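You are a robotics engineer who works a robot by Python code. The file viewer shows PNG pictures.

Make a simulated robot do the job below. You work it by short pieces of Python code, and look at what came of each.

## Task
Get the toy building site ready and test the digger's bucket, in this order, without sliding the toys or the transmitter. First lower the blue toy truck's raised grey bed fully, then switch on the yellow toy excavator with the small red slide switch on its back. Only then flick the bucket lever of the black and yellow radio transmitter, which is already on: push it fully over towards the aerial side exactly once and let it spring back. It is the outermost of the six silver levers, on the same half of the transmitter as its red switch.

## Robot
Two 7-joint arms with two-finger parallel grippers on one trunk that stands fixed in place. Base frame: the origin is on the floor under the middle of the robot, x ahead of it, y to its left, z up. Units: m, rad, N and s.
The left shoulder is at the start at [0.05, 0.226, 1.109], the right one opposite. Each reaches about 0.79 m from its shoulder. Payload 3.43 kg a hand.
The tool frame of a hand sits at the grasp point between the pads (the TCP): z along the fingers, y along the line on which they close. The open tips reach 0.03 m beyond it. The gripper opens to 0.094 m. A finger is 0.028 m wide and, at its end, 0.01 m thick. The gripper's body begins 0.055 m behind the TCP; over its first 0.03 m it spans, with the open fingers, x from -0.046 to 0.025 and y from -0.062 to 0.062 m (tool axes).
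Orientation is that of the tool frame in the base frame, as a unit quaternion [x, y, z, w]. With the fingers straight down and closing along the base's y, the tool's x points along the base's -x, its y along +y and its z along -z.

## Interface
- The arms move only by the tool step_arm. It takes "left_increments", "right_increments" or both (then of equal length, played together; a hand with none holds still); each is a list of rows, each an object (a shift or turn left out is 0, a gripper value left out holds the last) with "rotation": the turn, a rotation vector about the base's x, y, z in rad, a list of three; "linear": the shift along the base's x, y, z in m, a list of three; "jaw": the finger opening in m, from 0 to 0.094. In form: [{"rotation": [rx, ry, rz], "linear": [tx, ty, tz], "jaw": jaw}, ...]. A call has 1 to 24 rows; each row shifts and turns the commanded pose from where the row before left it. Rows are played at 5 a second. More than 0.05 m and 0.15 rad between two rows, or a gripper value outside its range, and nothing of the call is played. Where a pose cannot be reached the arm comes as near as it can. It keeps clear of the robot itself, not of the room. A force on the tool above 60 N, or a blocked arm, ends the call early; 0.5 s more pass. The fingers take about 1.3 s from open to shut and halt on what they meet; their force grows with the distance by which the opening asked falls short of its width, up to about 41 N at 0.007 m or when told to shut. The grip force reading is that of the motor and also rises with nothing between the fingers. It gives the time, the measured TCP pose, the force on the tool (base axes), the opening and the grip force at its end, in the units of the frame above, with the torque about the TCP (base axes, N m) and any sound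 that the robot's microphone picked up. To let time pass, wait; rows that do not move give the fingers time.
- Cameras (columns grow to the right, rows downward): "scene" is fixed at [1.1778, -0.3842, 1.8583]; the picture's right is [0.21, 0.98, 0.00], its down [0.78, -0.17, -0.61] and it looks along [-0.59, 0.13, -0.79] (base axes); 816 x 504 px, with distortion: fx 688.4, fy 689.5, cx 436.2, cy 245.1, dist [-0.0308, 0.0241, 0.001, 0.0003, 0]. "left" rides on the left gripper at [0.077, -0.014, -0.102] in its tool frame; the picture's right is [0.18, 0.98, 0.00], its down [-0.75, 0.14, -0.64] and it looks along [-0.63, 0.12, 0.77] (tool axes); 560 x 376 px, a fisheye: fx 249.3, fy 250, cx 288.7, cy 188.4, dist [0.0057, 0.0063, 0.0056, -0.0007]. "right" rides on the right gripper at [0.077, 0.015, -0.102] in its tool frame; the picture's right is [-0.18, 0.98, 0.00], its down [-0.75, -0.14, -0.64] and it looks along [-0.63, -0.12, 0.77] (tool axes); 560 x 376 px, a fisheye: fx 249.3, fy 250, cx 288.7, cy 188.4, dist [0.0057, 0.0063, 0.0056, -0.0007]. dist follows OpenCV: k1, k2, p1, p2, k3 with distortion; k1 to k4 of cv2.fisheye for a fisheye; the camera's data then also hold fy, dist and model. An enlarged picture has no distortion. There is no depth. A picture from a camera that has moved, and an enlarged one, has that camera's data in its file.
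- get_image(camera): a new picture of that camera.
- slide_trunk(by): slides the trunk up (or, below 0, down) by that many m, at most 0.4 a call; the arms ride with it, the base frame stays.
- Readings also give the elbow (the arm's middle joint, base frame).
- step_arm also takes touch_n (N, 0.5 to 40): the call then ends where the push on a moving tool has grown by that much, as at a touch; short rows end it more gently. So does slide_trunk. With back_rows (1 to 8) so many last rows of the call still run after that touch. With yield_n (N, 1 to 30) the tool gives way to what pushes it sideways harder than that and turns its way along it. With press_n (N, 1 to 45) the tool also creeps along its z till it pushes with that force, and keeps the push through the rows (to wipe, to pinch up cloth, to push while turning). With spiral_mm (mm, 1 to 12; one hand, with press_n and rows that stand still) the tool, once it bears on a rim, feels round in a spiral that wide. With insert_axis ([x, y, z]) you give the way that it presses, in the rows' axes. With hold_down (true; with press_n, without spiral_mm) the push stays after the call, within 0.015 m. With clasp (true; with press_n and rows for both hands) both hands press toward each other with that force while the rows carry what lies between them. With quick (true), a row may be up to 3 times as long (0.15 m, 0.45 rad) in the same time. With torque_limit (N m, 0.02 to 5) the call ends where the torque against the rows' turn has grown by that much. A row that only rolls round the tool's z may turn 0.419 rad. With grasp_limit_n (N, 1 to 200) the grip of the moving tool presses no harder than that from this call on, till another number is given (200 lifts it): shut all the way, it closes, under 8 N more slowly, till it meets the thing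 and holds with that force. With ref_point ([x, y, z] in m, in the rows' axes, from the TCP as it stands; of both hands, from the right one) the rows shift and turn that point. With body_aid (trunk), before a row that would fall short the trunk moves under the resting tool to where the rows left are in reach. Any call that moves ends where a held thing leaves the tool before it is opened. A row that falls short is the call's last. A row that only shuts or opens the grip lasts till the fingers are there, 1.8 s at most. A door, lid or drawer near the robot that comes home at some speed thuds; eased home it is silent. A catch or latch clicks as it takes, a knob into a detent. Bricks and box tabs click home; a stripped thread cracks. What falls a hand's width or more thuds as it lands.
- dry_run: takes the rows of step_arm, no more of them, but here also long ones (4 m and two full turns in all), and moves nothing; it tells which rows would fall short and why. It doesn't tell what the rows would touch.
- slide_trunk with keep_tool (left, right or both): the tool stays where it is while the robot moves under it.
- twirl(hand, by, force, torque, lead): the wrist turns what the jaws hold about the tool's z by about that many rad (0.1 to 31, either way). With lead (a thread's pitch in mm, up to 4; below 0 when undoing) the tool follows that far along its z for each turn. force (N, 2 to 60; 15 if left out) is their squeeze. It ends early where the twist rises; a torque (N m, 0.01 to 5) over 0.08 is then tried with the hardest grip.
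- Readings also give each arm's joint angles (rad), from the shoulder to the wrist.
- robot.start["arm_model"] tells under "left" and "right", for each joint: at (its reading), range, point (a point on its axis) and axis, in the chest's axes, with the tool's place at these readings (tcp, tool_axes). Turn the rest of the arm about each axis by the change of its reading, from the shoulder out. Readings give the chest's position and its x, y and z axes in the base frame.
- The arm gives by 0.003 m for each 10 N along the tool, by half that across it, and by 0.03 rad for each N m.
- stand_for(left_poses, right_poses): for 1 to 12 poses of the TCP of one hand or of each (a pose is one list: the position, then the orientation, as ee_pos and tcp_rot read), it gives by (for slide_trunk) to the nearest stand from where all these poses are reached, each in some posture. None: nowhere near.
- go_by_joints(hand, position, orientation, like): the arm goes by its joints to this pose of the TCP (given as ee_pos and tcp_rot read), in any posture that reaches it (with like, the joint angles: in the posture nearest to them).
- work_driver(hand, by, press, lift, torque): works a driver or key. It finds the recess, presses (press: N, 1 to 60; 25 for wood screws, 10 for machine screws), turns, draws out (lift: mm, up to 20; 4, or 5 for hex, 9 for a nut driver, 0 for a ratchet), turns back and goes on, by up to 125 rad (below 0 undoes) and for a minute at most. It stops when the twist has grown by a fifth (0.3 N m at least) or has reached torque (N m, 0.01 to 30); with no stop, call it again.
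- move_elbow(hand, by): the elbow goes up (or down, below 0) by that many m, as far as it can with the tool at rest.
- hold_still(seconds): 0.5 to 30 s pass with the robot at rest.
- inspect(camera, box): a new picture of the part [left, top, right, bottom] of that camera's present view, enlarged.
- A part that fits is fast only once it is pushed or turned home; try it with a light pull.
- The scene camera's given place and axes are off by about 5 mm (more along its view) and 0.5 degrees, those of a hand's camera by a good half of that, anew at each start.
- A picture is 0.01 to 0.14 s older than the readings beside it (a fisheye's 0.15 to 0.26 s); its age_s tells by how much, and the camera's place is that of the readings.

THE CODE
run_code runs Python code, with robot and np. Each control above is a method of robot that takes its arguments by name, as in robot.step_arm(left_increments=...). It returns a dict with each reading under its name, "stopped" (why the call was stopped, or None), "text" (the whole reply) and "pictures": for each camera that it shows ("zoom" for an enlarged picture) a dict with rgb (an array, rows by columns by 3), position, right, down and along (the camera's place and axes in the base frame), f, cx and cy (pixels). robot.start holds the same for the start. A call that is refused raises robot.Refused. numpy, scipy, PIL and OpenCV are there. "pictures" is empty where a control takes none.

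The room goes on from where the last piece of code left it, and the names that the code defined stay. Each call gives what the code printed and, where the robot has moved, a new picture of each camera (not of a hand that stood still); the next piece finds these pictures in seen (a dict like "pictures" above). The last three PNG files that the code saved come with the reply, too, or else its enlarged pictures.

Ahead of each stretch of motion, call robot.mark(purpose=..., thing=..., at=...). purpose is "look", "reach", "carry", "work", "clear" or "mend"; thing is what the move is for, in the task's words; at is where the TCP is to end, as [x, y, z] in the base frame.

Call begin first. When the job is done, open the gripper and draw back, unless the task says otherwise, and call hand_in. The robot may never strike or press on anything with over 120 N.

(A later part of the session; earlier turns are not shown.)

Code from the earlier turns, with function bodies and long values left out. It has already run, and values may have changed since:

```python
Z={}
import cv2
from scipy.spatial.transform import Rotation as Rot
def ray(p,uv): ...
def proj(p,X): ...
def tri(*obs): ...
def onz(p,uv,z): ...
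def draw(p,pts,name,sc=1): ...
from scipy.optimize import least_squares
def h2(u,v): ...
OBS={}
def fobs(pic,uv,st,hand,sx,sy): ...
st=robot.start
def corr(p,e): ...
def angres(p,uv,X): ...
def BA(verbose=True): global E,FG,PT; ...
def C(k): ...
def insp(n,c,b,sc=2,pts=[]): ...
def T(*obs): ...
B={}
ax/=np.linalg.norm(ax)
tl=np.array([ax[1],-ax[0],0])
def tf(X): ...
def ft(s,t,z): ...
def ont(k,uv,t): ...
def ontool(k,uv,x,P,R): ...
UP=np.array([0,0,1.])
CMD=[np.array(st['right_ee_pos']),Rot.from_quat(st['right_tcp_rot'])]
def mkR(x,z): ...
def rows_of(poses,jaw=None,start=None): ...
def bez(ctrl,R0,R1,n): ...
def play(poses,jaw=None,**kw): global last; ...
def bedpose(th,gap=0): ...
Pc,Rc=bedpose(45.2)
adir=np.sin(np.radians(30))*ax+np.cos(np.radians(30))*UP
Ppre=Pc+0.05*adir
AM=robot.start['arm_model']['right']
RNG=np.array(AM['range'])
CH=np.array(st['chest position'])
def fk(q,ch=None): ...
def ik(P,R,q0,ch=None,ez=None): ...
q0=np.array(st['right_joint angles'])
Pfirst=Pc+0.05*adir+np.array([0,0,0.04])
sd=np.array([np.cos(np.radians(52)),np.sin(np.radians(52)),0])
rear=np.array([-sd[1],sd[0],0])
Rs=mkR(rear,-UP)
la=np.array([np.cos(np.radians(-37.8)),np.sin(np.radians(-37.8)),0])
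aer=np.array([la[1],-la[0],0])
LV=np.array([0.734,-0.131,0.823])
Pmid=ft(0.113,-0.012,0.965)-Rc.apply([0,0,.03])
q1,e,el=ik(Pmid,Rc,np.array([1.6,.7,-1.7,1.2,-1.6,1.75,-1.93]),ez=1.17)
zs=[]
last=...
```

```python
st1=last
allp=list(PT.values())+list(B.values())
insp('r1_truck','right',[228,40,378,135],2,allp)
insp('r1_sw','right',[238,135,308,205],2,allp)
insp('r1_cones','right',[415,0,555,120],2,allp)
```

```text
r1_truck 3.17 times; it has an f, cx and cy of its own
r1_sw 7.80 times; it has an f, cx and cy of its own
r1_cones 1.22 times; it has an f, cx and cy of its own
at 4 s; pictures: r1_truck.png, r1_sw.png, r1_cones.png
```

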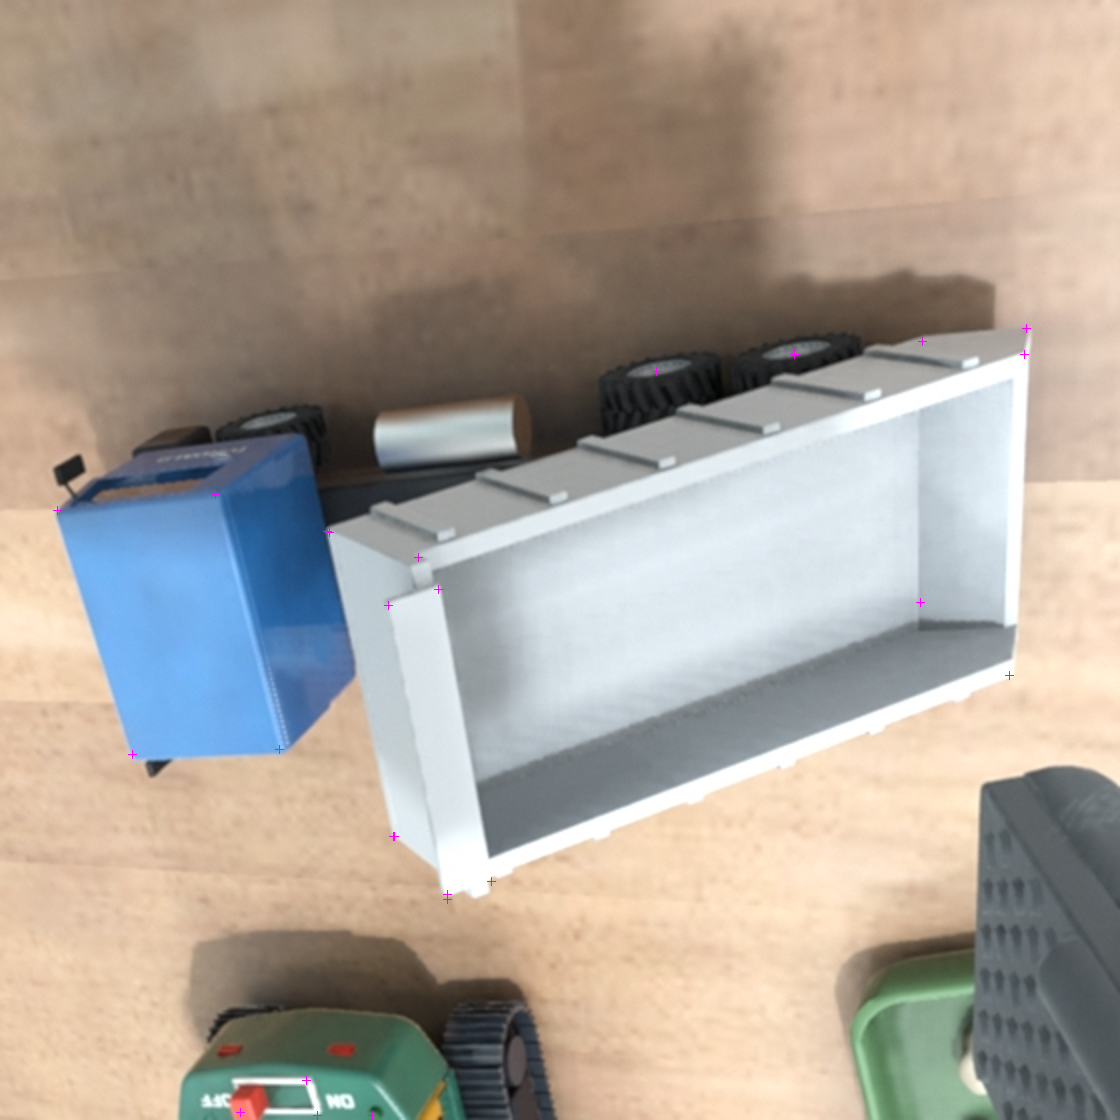

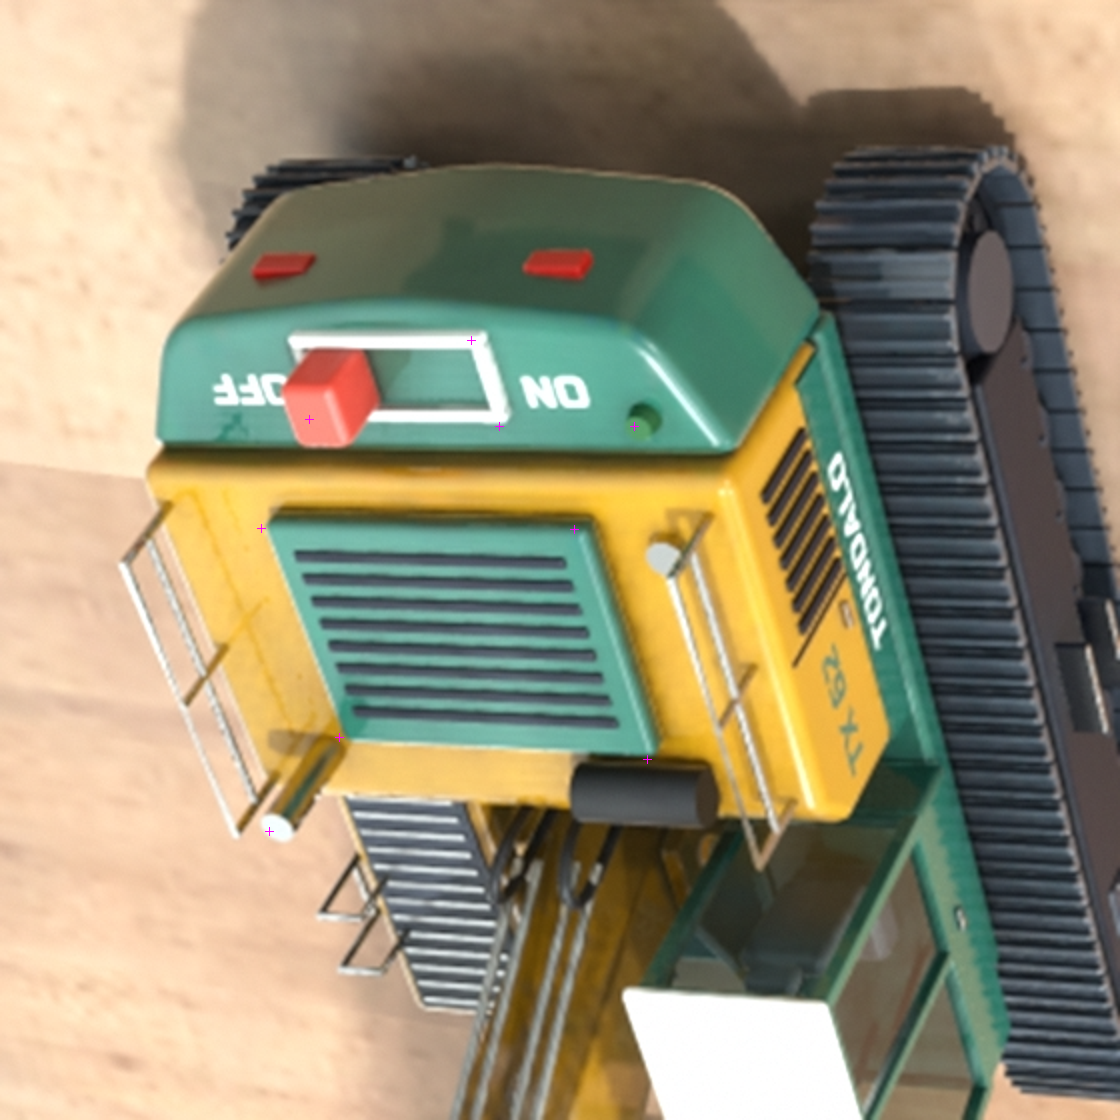

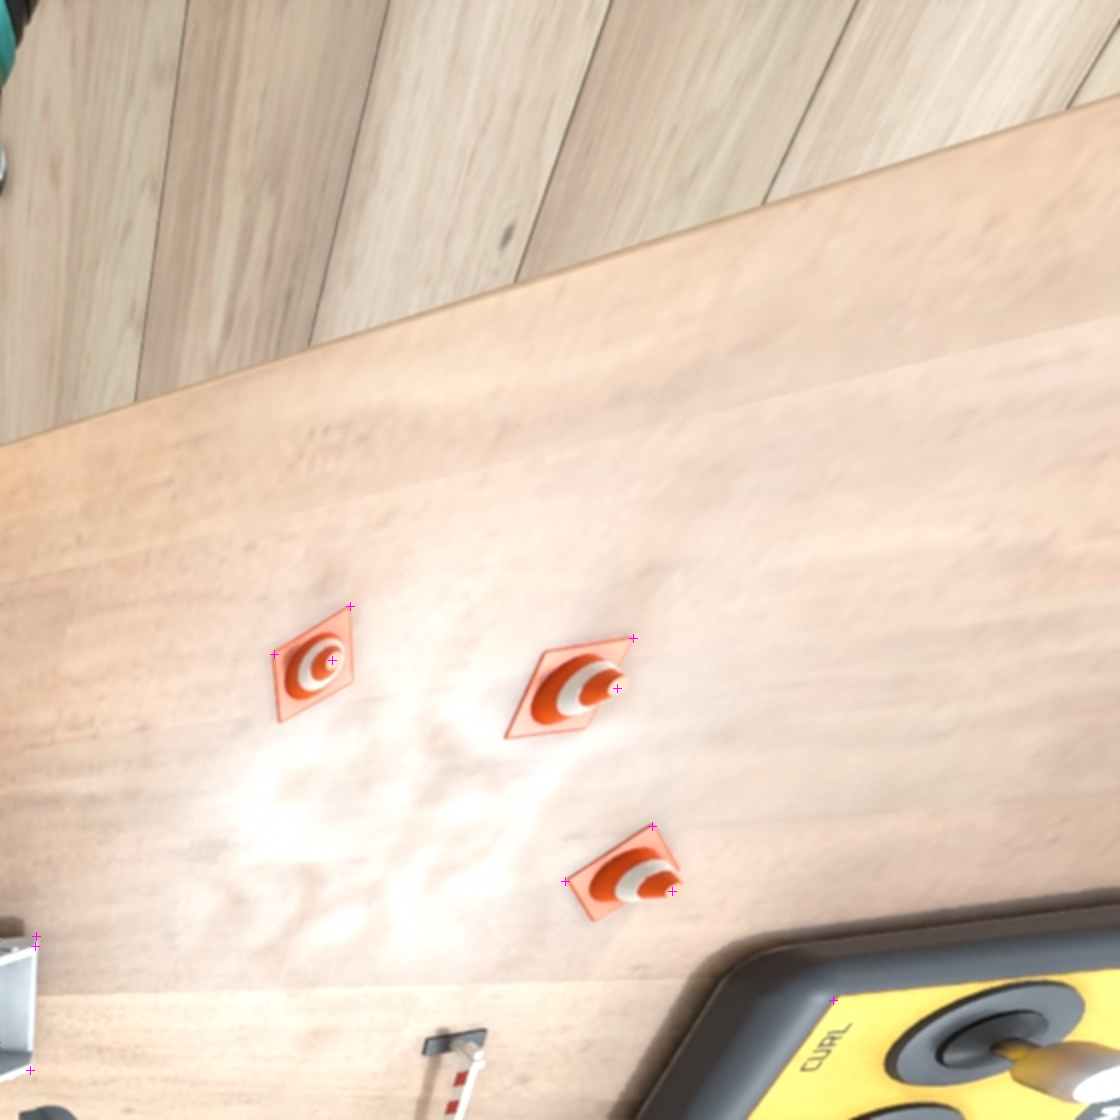

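```python
insp('r1_tx','right',[515,85,560,165],2,[PT['ycorner'],LV])
insp('lev','scene',[500,385,570,440],2,[PT['ycorner'],LV])
```

```text
r1_tx 1.11 times; it has an f, cx and cy of its own
lev 9.12 times; it has an f, cx and cy of its own
at 4 s; pictures: r1_tx.png, lev.png
```

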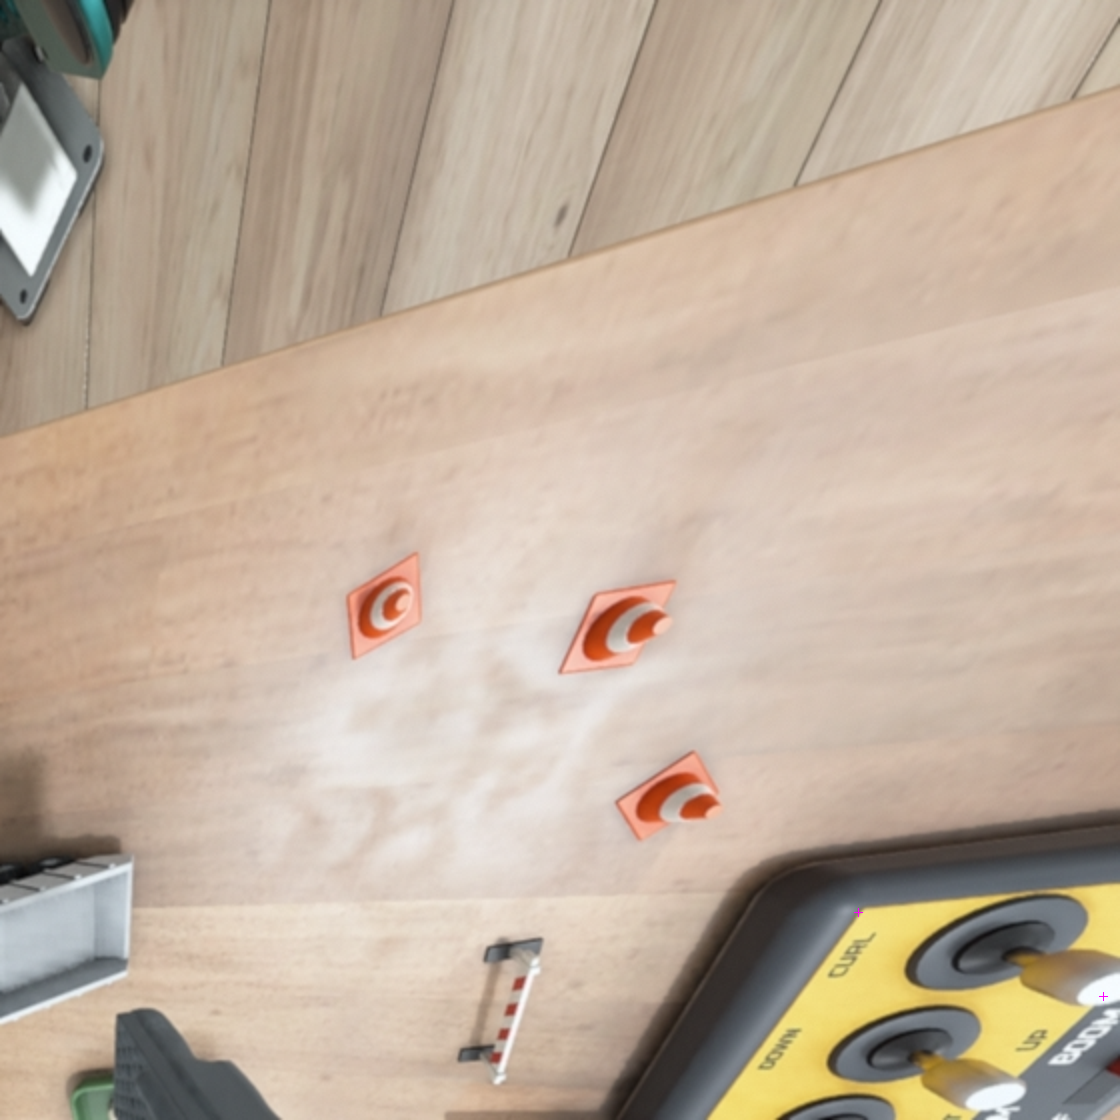

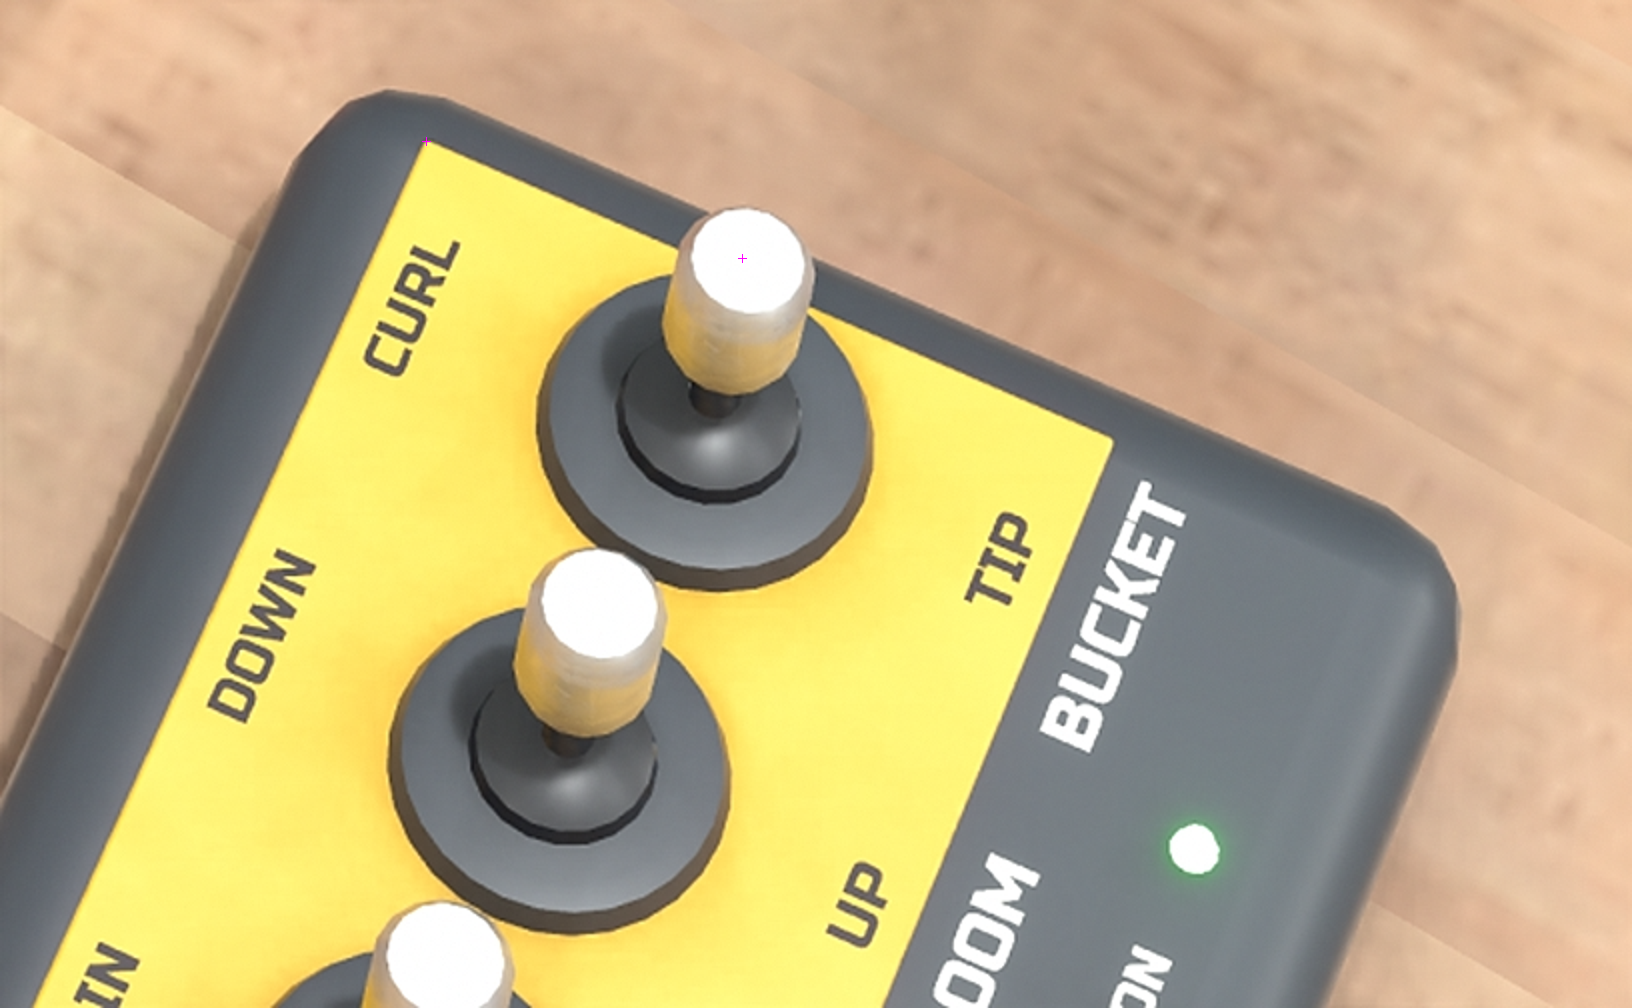

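```python
def add(n,*obs): OBS.setdefault(n,[]).extend([(k,h2(*uv)) for k,uv in obs])
add('lev1',('lev',(747,260)),('r1_tx',(1108,994)),('r1_cones',(1108,1089)))
add('lev2',('lev',(599,603)),('r1_tx',(995,1095)))
add('ycorner',('lev',(426,140)),('r1_cones',(832,997)))
add('cone1',('r1_cones',(333,658)));add('cone2',('r1_cones',(618,685)));add('cone3',('r1_cones',(673,889)))
add('cone3a',('r1_cones',(567,880)));add('cone3b',('r1_cones',(653,825)));add('cone2b',('r1_cones',(634,637)));add('cone1a',('r1_cones',(274,653)));add('cone1b',('r1_cones',(350,606)))
add('led',('r1_sw',(641,427)));add('frame_on_r',('r1_sw',(483,334)));add('frame_on_f',('r1_sw',(509,421)));add('knob',('r1_sw',(318,415)))
add('grill1',('r1_sw',(267,520)));add('grill2',('r1_sw',(585,521)));add('grill3',('r1_sw',(656,755)));add('grill4',('r1_sw',(346,738)));add('pipe',('r1_sw',(278,827)))
add('bed bot r',('r1_truck',(330,530)));add('bed bot f',('r1_truck',(397,835)));add('bed lip f',('r1_truck',(444,897)))
add('lip front r',('bed',(693,85)),('r_bed',(487,753)),('l_bed',(290,636)),('r1_truck',(390,603)))
add('tail top r',('bed',(1190,612)),('r_bed',(984,500)),('l_bed',(1040,711)),('r1_truck',(1030,350)))
add('tail top f',('bed',(1009,869)),('r_bed',(768,749)),('l_bed',(926,840)),('r1_truck',(1014,674)))
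BA()
print(tf(PT['bed bot r']),tf(PT['bed bot f']),tf(PT['tail top r']),tf(PT['tail top f']),tf(PT['lip front r']),tf(PT['bed lip f']))
print('floor',tf(T(('r1_truck',(918,622)),('l_bed',(899,738)))[0]),ont('r1_truck',(918,622),.022),ont('r1_truck',(477,783),.022))
insp('ref_truck','scene',[295,250,430,350],1)
```

```text
cab fr [ 0.4073 -0.4214  0.813 ] [0.2 0.2 0.1]
cab rr [ 0.4293 -0.396   0.814 ] [0.4 0.5 0.6]
cab rf [ 0.464  -0.4268  0.8131] [0.6 0.2 0.8]
cab ff [ 0.4417 -0.4524  0.8123] [0.5 0.5 0.3]
bed lip f [ 0.5007 -0.3831  0.8749] [1.4 0.8 0.7 1.7]
bed bot f [ 0.4899 -0.3995  0.848 ] [0.4 0.8 0.2 0.1]
bed bot r [ 0.4526 -0.3674  0.8483] [0.6 0.6 0.7 0.4]
cone1 [ 0.5177 -0.1936  0.7796] [0.2 0.5 0.2]
cone2 [ 0.5784 -0.1544  0.7802] [0.2 0.5 0.4]
cone3 [ 0.6418 -0.1612  0.7799] [0.3 0.7 0.3 0.1]
cone3a [ 0.6327 -0.1712  0.7516] [0.2 0.5 0.2 0.2]
cone3b [ 0.6325 -0.1517  0.752 ] [0.2 0.7 0.5 0.1]
cone2b [ 0.5784 -0.1405  0.752 ] [0.2 0.3 0.1]
cone1a [ 0.5062 -0.1989  0.7526] [0.2 0.5 0.3]
cone1b [ 0.5132 -0.1809  0.7524] [0.5 0.5 0.2]
ycorner [ 0.7001 -0.1464  0.7841] [0.2 0.4 0.3 0.6]
led [ 0.5296 -0.4849  0.811 ] [0.2 0.2 0.4 0.3]
frame_on_r [ 0.5131 -0.4901  0.8107] [0.5 0.4 0.1 0.7]
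frame_on_f [ 0.5206 -0.4956  0.8113] [0.2 0.7 0.1 0.4]
knob [ 0.5068 -0.5056  0.8171] [0.2 0.6 0.2 0.3]
grill1 [ 0.5109 -0.5237  0.8149] [0.3 0.3 0.5 0.5]
grill2 [ 0.5321 -0.496   0.8148] [0.3 0.5 0.4 0.7]
grill3 [ 0.5541 -0.513   0.8154] [0.1 0.3 0.5 0.3]
grill4 [ 0.532  -0.5407  0.8149] [0.1 0.3 0.3 0.3]
pipe [ 0.5322 -0.5462  0.8257] [0.2 0.1 0.3 0.3]
lev1 [ 0.7342 -0.13    0.8224] [0.4 0.4 0.2]
lev2 [ 0.762  -0.1511  0.8208] [0.7 0.9]
lip front r [ 0.4678 -0.3542  0.8755] [0.4 0.3 0.5 0.2]
tail top r [ 0.5144 -0.2951  0.791 ] [0.1 0.6 0.6 0.7]
tail top f [ 0.5516 -0.3276  0.7914] [1.  0.5 0.7 0.7]
r_f1 1 -1 0.2; r_f1 -1 -1 0.7; r_f2 1 1 0.6; r_f2 -1 1 2.2; r_lf -1 1 0.7; r_lf 1 1 0.2; r_lf 1 -1 0.2; gr -1 -1 0.4; gr -1 1 0.6; gl -1 -1 1.1; gl -1 1 1.1; gl 1 1 3.2; l_f1 1 -1 0.3; l_f1 -1 -1 0.4; l_f2 1 1 0.2; l_f2 -1 1 0.1; {'scene': array([ 0.0009, -0.0008, -0.0038,  0.0058, -0.0025, -0.0058]), 'right': array([-0.0007,  0.0004,  0.006 , -0.0005,  0.0038,  0.0022]), 'left': array([-0.0025,  0.0021,  0.0055, -0.0012,  0.0045,  0.0035])} [0.0137 0.0008 0.03  ] 29.42914738477147
[ 0.0543 -0.0243  0.8483] [0.0544 0.025  0.848 ] [ 0.1494 -0.0249  0.791 ] [0.1492 0.0245 0.7914] [ 0.0742 -0.0214  0.8755] [0.0739 0.0223 0.8749]
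floor [0.1316 0.0205 0.7742] [0.1308 0.022  0.77  ] [0.0651 0.022  0.8349]
ref_truck 5.04 times; it has an f, cx and cy of its own
at 4 s; pictures: ref_truck.png
```

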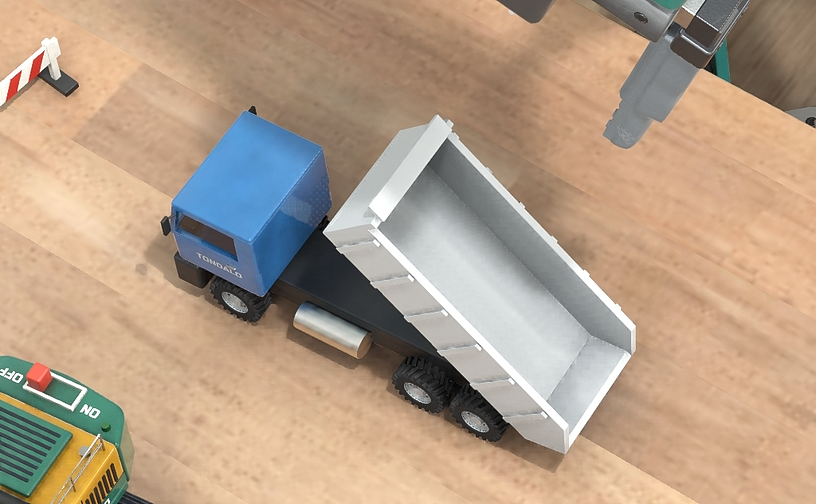

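```python
HG=np.array([0.126,0.776]);NF=0.0028
Pc,Rc=bedpose(45.2,0.003)
p2=bez([CMD[0],ft(0.125,0,0.93),Pc+0.04*adir,Pc],CMD[1],Rc,13)
arc=[bedpose(t) for t in (45,42,39,36,33,30)]
for p,r in p2+arc: print(tf(p+r.apply([0,0,.03])))
d=robot.dry_run(right_increments=rows_of(p2+arc+[bedpose(15),bedpose(-2)],0.0));print(d['text'])
if 'would fall short' not in d['text']:
    play(p2,0.0)
    if not last['stopped']:
        robot.mark(purpose='work',thing="blue toy truck's raised grey bed",at=[float(v) for v in bedpose(0)[0]])
        play(arc,touch_n=5)
    insp('tr2','scene',[295,250,430,350],1,[PT['cab '+k] for k in('fr','rr','rf','ff')])
    insp('r2_truck','right',[180,40,400,240],2,[PT['cab '+k] for k in('fr','rr','rf','ff')]+[B['hub2 r'],B['hub3 r']])
```

```text
[ 0.1131 -0.0116  0.9629]
[ 0.1132 -0.0105  0.9569]
[ 0.1133 -0.0088  0.9471]
[ 0.1133 -0.0068  0.9343]
[ 0.1129 -0.0047  0.919 ]
[ 0.1118 -0.0028  0.9023]
[ 0.1098 -0.0013  0.885 ]
[ 0.1068 -0.0004  0.8685]
[0.1027 0.0001 0.8536]
[0.0982 0.0003 0.8414]
[0.0941 0.0004 0.8324]
[0.0912 0.0004 0.827 ]
[0.0902 0.0004 0.8251]
[0.0879 0.0004 0.8229]
[0.0853 0.0004 0.8206]
[0.0829 0.0004 0.8183]
[0.0806 0.0004 0.8158]
[0.0784 0.0004 0.8132]
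[0.0764 0.0004 0.8104]
every row is in reach
t: 6.6
right_ee_pos: [0.5015, -0.349, 0.8525]
right_tcp_rot: [0.344, 0.923, -0.163, -0.062]
right_wrist_force: [-0.2, 0.3, -0.2]
right_moment: [-0.01, -0.01, 0.02]
right_gripper_width: 0.0
right_finger_force: 28.7
right_joint angles: [1.616, 0.744, -1.916, 1.267, -1.559, 1.613, -1.915]
right_elbow: [0.2865, -0.415, 1.1154]
right joints allow a turn about the tool's z of: [4.887, -1.047]
trunk travel left (down, up): [-0.137, 0.13]
chest position: [-0.0006, -0.0004, 1.1083]
chest axes: [[1.0, 0.0, 0.0], [0.0, 1.0, 0.0], [0.0, 0.0, 1.0]]
err [ 0.     -0.0003 -0.0008] [ 0.0005  0.0027 -0.0002]
t: 8.3
right_ee_pos: [0.4908, -0.361, 0.8397]
right_tcp_rot: [0.347, 0.931, -0.107, -0.039]
right_wrist_force: [-0.2, 0.1, 0.9]
right_moment: [-0.01, -0.05, -0.03]
right_gripper_width: 0.0
right_finger_force: 28.3
right_joint angles: [1.597, 0.869, -1.894, 1.381, -1.576, 1.491, -1.916]
right_elbow: [0.2599, -0.4449, 1.1076]
right joints allow a turn about the tool's z of: [4.887, -1.047]
trunk travel left (down, up): [-0.137, 0.13]
chest position: [-0.0006, -0.0004, 1.1083]
chest axes: [[1.0, 0.0, 0.0], [0.0, 1.0, 0.0], [0.0, 0.0, 1.0]]
err [0.0005 0.0006 0.0001] [ 0.0015 -0.0035  0.0004]
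tr2 5.04 times; it has an f, cx and cy of its own
r2_truck 2.08 times; it has an f, cx and cy of its own
at 8 s; pictures: scene, right, tr2.png, r2_truck.png
```

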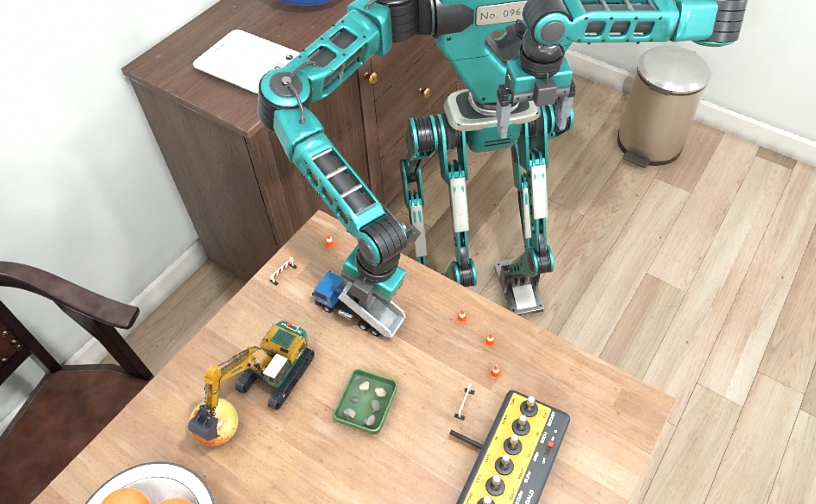

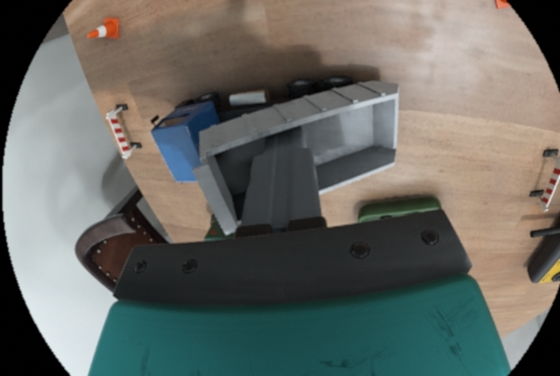

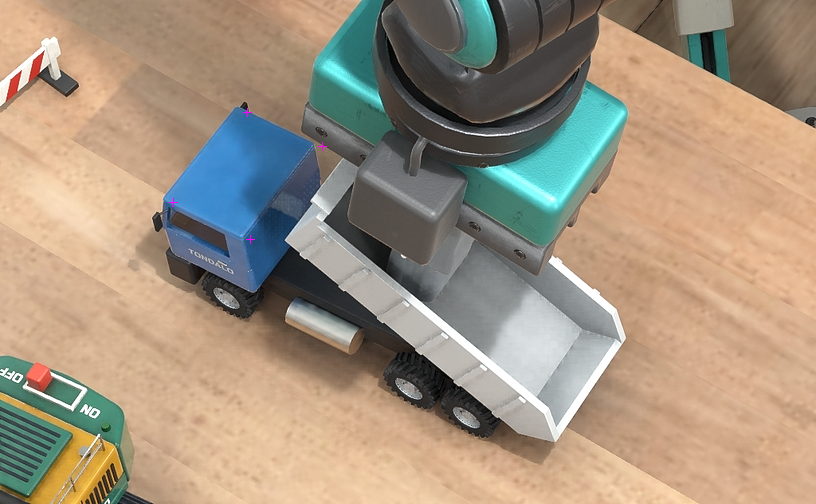

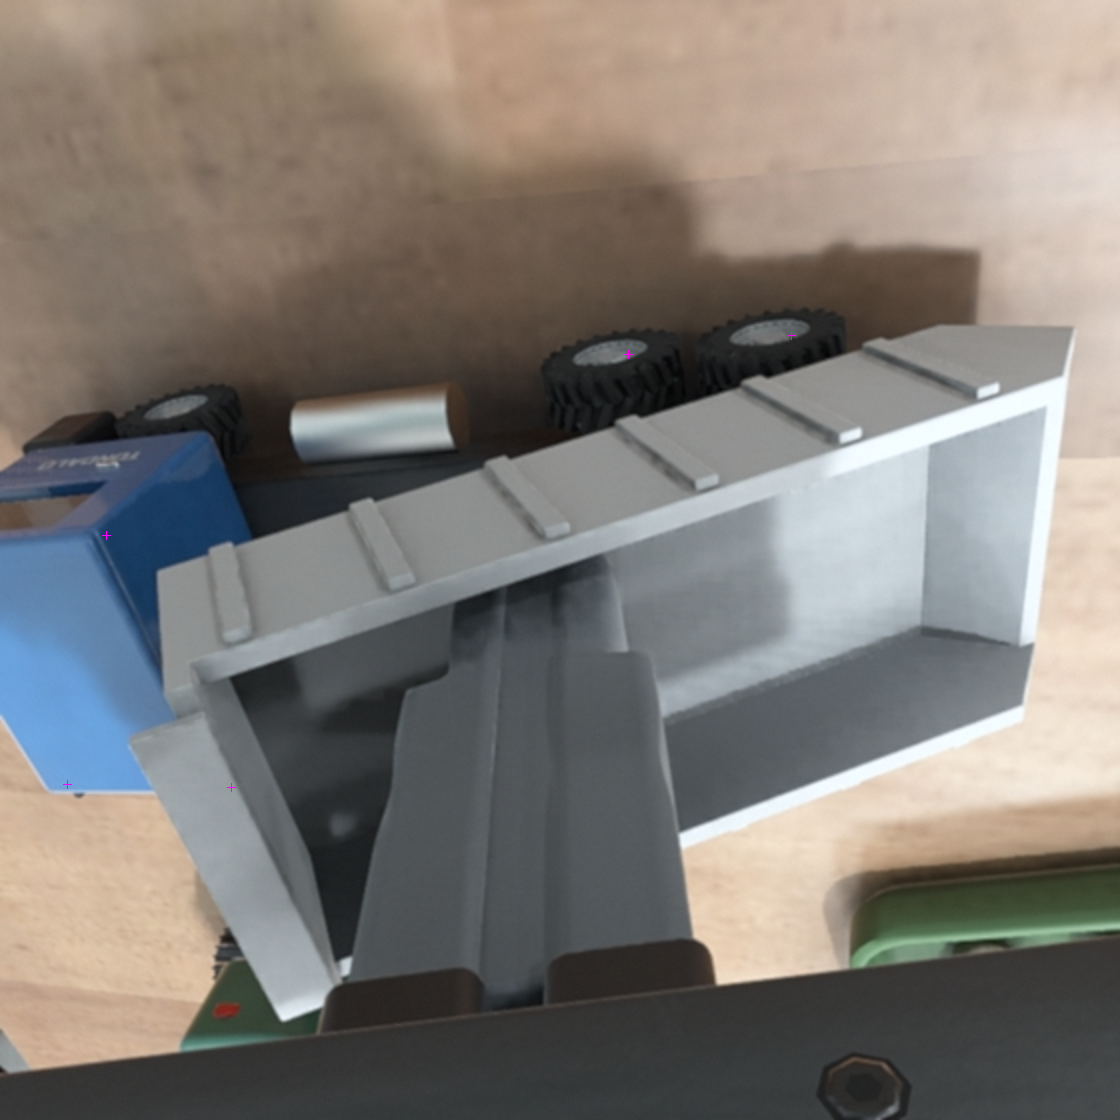

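```python
def shift(k0,k1,box):
    a=cv2.cvtColor(np.array(Z[k0]['rgb']),cv2.COLOR_RGB2GRAY).astype(np.float32);b=cv2.cvtColor(np.array(Z[k1]['rgb']),cv2.COLOR_RGB2GRAY).astype(np.float32)
    l,t,r,bt=box;m=cv2.matchTemplate(b,a[t:bt,l:r],cv2.TM_CCOEFF_NORMED);_,v,_,(x,y)=cv2.minMaxLoc(m)
    dx=(m[y,x-1]-m[y,x+1])/(2*(m[y,x-1]-2*m[y,x]+m[y,x+1]));dy=(m[y-1,x]-m[y+1,x])/(2*(m[y-1,x]-2*m[y,x]+m[y+1,x]))
    return np.array([x+dx-l,y+dy-t]),v
def moved(k0,k1,box,z):
    s,v=shift(k0,k1,box);c=np.array([(box[0]+box[2])/2,(box[1]+box[3])/2]);return onz(C(k1),c+s,z)-onz(C(k0),c,z),v
dm,v=moved('ref_truck','tr2',(160,200,270,320),.79);print(dm@ax,dm@tl,v)
dm2,v=moved('ref_truck','tr2',(395,375,490,440),.763);print(dm2@ax,dm2@tl,v)
A0=[];A1=[]
def T2(a,b): return tri((C('tr2'),a),(C('r2_truck'),h2(*b)))
for n,a,b in [('tail top r',(623,321),(1064,377)),('tail top f',(554,422),(1023,721))]:
    X,e=T2(a,b);print(n,tf(X),e);A0.append(tf(PT[n]));A1.append(tf(X-dm))
for n,k,uv,t in [('bed bot r','r2_truck',(158,570),-.0243),('lip front r','r2_truck',(129,745),-.0214),('bed lip f','r2_truck',(283,1021),.0223),('bed bot f','tr2',(571.5,481),.025)]:
    x=ont(k,uv,t);print(n,x);A0.append(tf(PT[n]));A1.append(x-[dm@ax,0,0])
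A0=np.array(A0)[:,[0,2]];A1=np.array(A1)[:,[0,2]]
def f(x):
    c,s=np.cos(x[2]),np.sin(x[2]);return ((A0-x[:2])@np.array([[c,s],[-s,c]])+x[:2]-A1).ravel()
s=least_squares(f,[.125,.776,.25]);print(s.x,np.degrees(s.x[2]),s.fun)
```

```text
-0.0036199474570136206 2.5244272791734254e-05 0.9571925401687622
-0.0037215540818150163 0.00013723376770570446 0.8640015125274658
tail top r [ 0.1433 -0.0233  0.7912] [0.0013 0.0013]
tail top f [0.1436 0.0261 0.7938] [0.0018 0.0018]
bed bot r [ 0.0348 -0.0243  0.8285]
lip front r [ 0.0486 -0.0214  0.861 ]
bed lip f [0.0487 0.0223 0.8609]
bed bot f [0.0354 0.025  0.8288]
[0.1356 0.7723 0.2173] 12.451231658683916 [-0.0019  0.0024 -0.0025  0.      0.0014  0.0004  0.0012 -0.0011  0.0009
 -0.0017  0.0009 -0.0001]
at 8 s; pictures: none, as the robot has not moved
```

```python
insp('bed2','scene',[334,266,410,346],2)
```

```text
bed2 6.29 times; it has an f, cx and cy of its own
at 8 s; pictures: bed2.png
```

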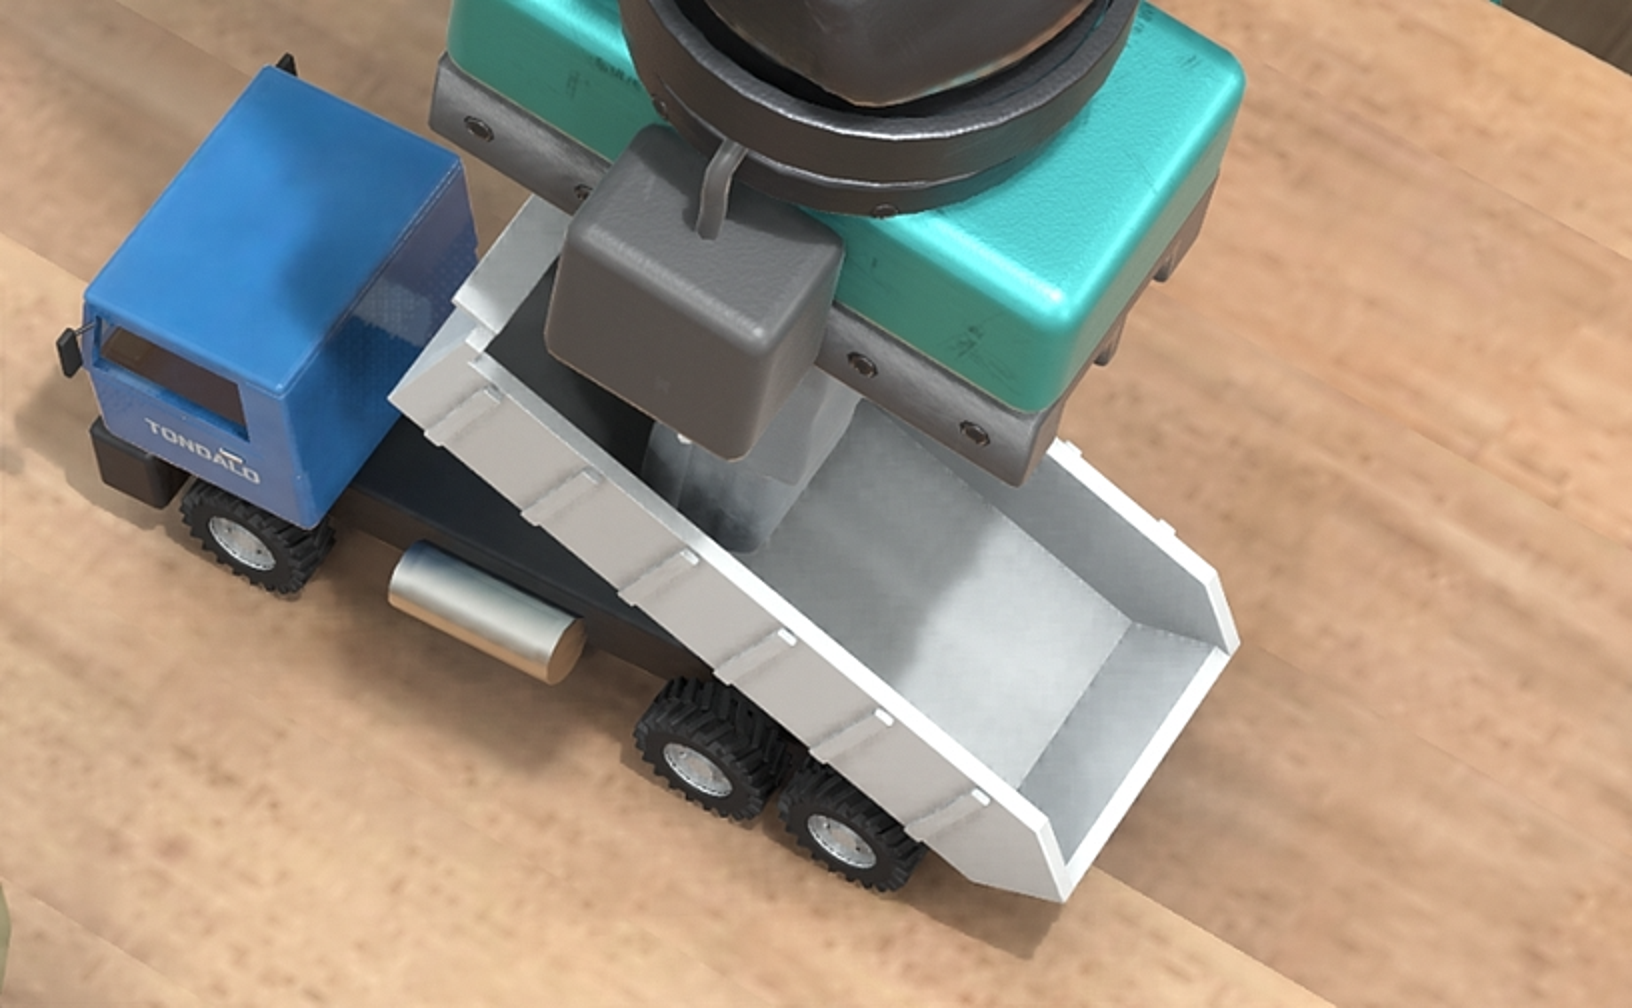

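```python
A0=[];A1=[]
for a,b,t in [((1009,869),(1036,830),.0248),((1190,612),(1216,568),-.0246),((407,380),(388,398),.0248),((522,316),(453,298),.0222),((1012,935),(1063,903),.0248),((912,895),(972,881),.0248)]:
    A0.append(ont('bed',a,t));A1.append(ont('bed2',b,t)-[dm@ax,0,0]);print(A0[-1],A1[-1])
A0=np.array(A0)[:,[0,2]];A1=np.array(A1)[:,[0,2]]
s=least_squares(f,[.125,.776,.25]);print(s.x,np.degrees(s.x[2]),s.fun)
print(tf(T(('bed2',(1036,830)),('r2_truck',(1023,721)))[0]),tf(T(('bed2',(1216,568)),('r2_truck',(1064,377)))[0]),tf(T(('bed2',(453,298)),('r2_truck',(283,1021)))[0]))
d=A1[2]-A1[5];th=np.arctan2(d[1],-d[0]);print(np.degrees(th))
P=np.array(last['right_ee_pos']);R=Rot.from_quat(last['right_tcp_rot'])
for y in(-.0073,-.0103):
    c=tf(P+R.apply([0,y,.03]))[[0,2]]-[dm@ax,0];print(c,(c-A1[2])@[-np.cos(th),np.sin(th)],(c-A1[2])@[np.sin(th),np.cos(th)])
```

```text
[0.1488 0.0248 0.7917] [0.1446 0.0248 0.7959]
[ 0.1495 -0.0246  0.7915] [ 0.1451 -0.0246  0.7971]
[0.0535 0.0248 0.847 ] [0.0387 0.0248 0.8287]
[0.0739 0.0222 0.8744] [0.052  0.0222 0.8603]
[0.1482 0.0248 0.7727] [0.1481 0.0248 0.7783]
[0.1312 0.0248 0.7698] [0.1323 0.0248 0.7714]
[0.1248 0.7749 0.2318] 13.282227186863219 [-0.0004  0.0009 -0.0001 -0.0003  0.0001 -0.0001  0.0004 -0.0003  0.
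 -0.0002 -0.0001 -0.    ]
[0.1414 0.0251 0.7965] [ 0.1413 -0.0247  0.7968] [0.0486 0.0225 0.8608]
31.47414967430828
[0.0739 0.8121] -0.03866631726590533 0.004211272997157245
[0.0709 0.8128] -0.035819634338626345 0.003264490916137951
at 8 s; pictures: none, as the robot has not moved
```

```python
c=tf(CMD[0]+CMD[1].apply([0,-.0073,.027]))[[0,2]];H0=np.array([0.125+dm@ax,0.775]);th0=31.7;t=np.radians(th0)
uu=(c-H0)@[-np.cos(t),np.sin(t)];nn=(c-H0)@[np.sin(t),np.cos(t)];print(uu,nn)
phi0=20*30/45.2
def bedpose2(th,back):
    phi=np.radians(phi0*max(th,0)/th0);t=np.radians(th)
    c=H0+[back,0]+uu*np.array([-np.cos(t),np.sin(t)])+nn*np.array([np.sin(t),np.cos(t)])
    R=mkR(-tl,-(np.sin(phi)*ax+np.cos(phi)*UP))
    return ft(c[0],0.0004,c[1])-R.apply([0,-0.0073,0.027]),R
arc=[bedpose2(th0-(th0-12)*i/6,0.0025*i/6) for i in range(1,7)]
play(arc,touch_n=5)
insp('tr3','scene',[295,250,430,350],1,[PT['cab '+k] for k in('fr','rr','rf','ff')])
dm3,v=moved('ref_truck','tr3',(160,235,270,320),.78);print(dm3@ax,dm3@tl,v)
```

```text
0.06473690373350147 0.007058605118433045
t: 10.0
right_ee_pos: [0.4829, -0.3709, 0.822]
right_tcp_rot: [0.349, 0.936, -0.042, -0.015]
right_wrist_force: [0.6, 0.6, 0.1]
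right_moment: [0.02, 0.01, -0.02]
right_gripper_width: 0.0
right_finger_force: 28.9
right_joint angles: [1.576, 0.977, -1.899, 1.457, -1.566, 1.33, -1.944]
right_elbow: [0.2363, -0.4679, 1.1039]
right joints allow a turn about the tool's z of: [4.887, -1.047]
trunk travel left (down, up): [-0.137, 0.13]
chest position: [-0.0007, -0.0003, 1.1082]
chest axes: [[1.0, 0.0, 0.0001], [0.0, 1.0, -0.0001], [-0.0001, 0.0001, 1.0]]
err [ 0.0003 -0.0005  0.0004] [-0.002   0.0001 -0.    ]
tr3 5.04 times; it has an f, cx and cy of its own
-0.004589673346934004 6.892799922875905e-05 0.9429807066917419
at 10 s; pictures: scene, right, tr3.png
```

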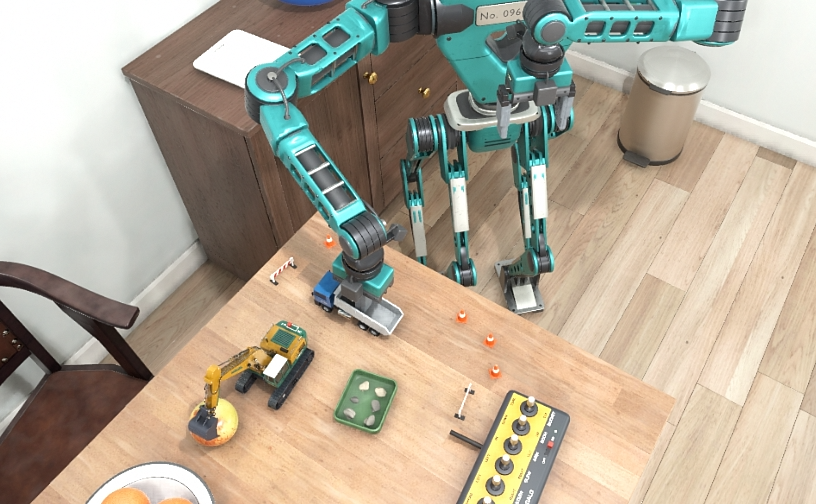

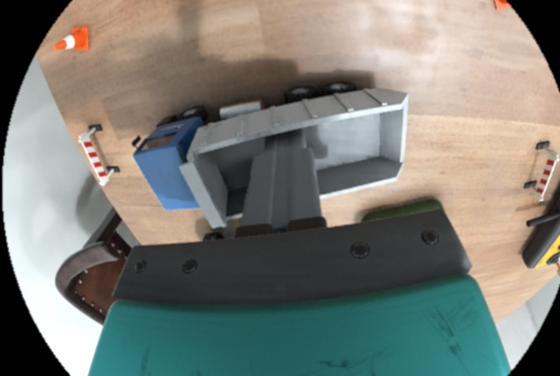

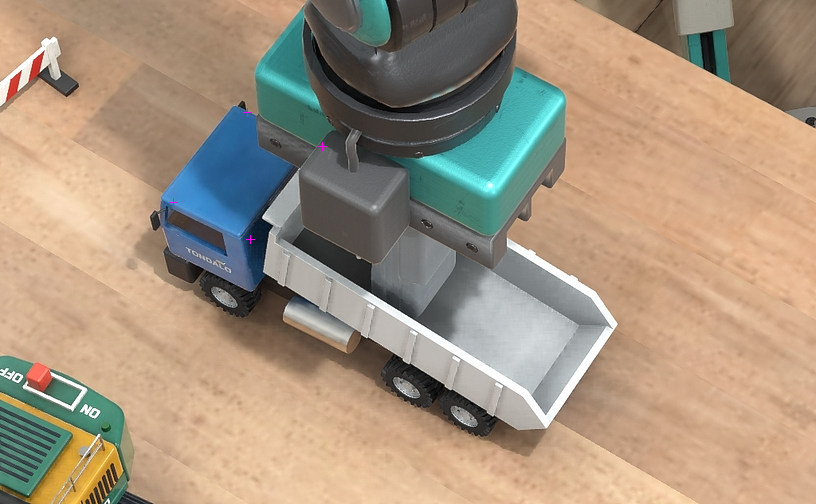

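```python
arc=[bedpose2(t,b) for t,b in [(9,.0035),(6,.0045),(3.5,.0055),(1.5,.006),(0,.006),(-1,.006),(-2,.006),(-3,.006),(-4,.006),(-5,.006)]]
play(arc,touch_n=3)
print(tf(CMD[0]+CMD[1].apply([0,0,.03])))
insp('tr4','scene',[295,250,430,350],1,[PT['cab '+k] for k in('fr','rr','rf','ff')])
dm4,v=moved('ref_truck','tr4',(160,235,255,320),.78);print(dm4@ax,dm4@tl,v)
insp('r4_truck','right',[140,40,420,240],2)
```

```text
t: 12.2
right_ee_pos: [0.4812, -0.3721, 0.8079]
right_tcp_rot: [0.35, 0.937, -0.001, -0.002]
right_wrist_force: [0.3, 0.1, 0.7]
right_moment: [0.0, 0.03, -0.03]
right_gripper_width: 0.0
right_finger_force: 28.6
right_joint angles: [1.536, 1.023, -1.881, 1.478, -1.557, 1.234, -1.972]
right_elbow: [0.2244, -0.4738, 1.0948]
right joints allow a turn about the tool's z of: [4.887, -1.047]
trunk travel left (down, up): [-0.136, 0.131]
chest position: [-0.0006, -0.0004, 1.1082]
chest axes: [[1.0, 0.0, 0.0001], [0.0, 1.0, 0.0], [-0.0001, 0.0, 1.0]]
stopped in row 8 (right hand): the force on the tool changed by as much as was asked; the commanded pose now lies on the row's line, as far along as the tool got
err [-0.0001 -0.0001  0.0045] [-0.0005  0.0044 -0.0013]
[0.0694 0.0003 0.7779]
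tr4 5.04 times; it has an f, cx and cy of its own
-0.00233081649521375 3.1932452598165175e-05 0.9509406089782715
r4_truck 1.55 times; it has an f, cx and cy of its own
at 12 s; pictures: scene, right, tr4.png, r4_truck.png
```

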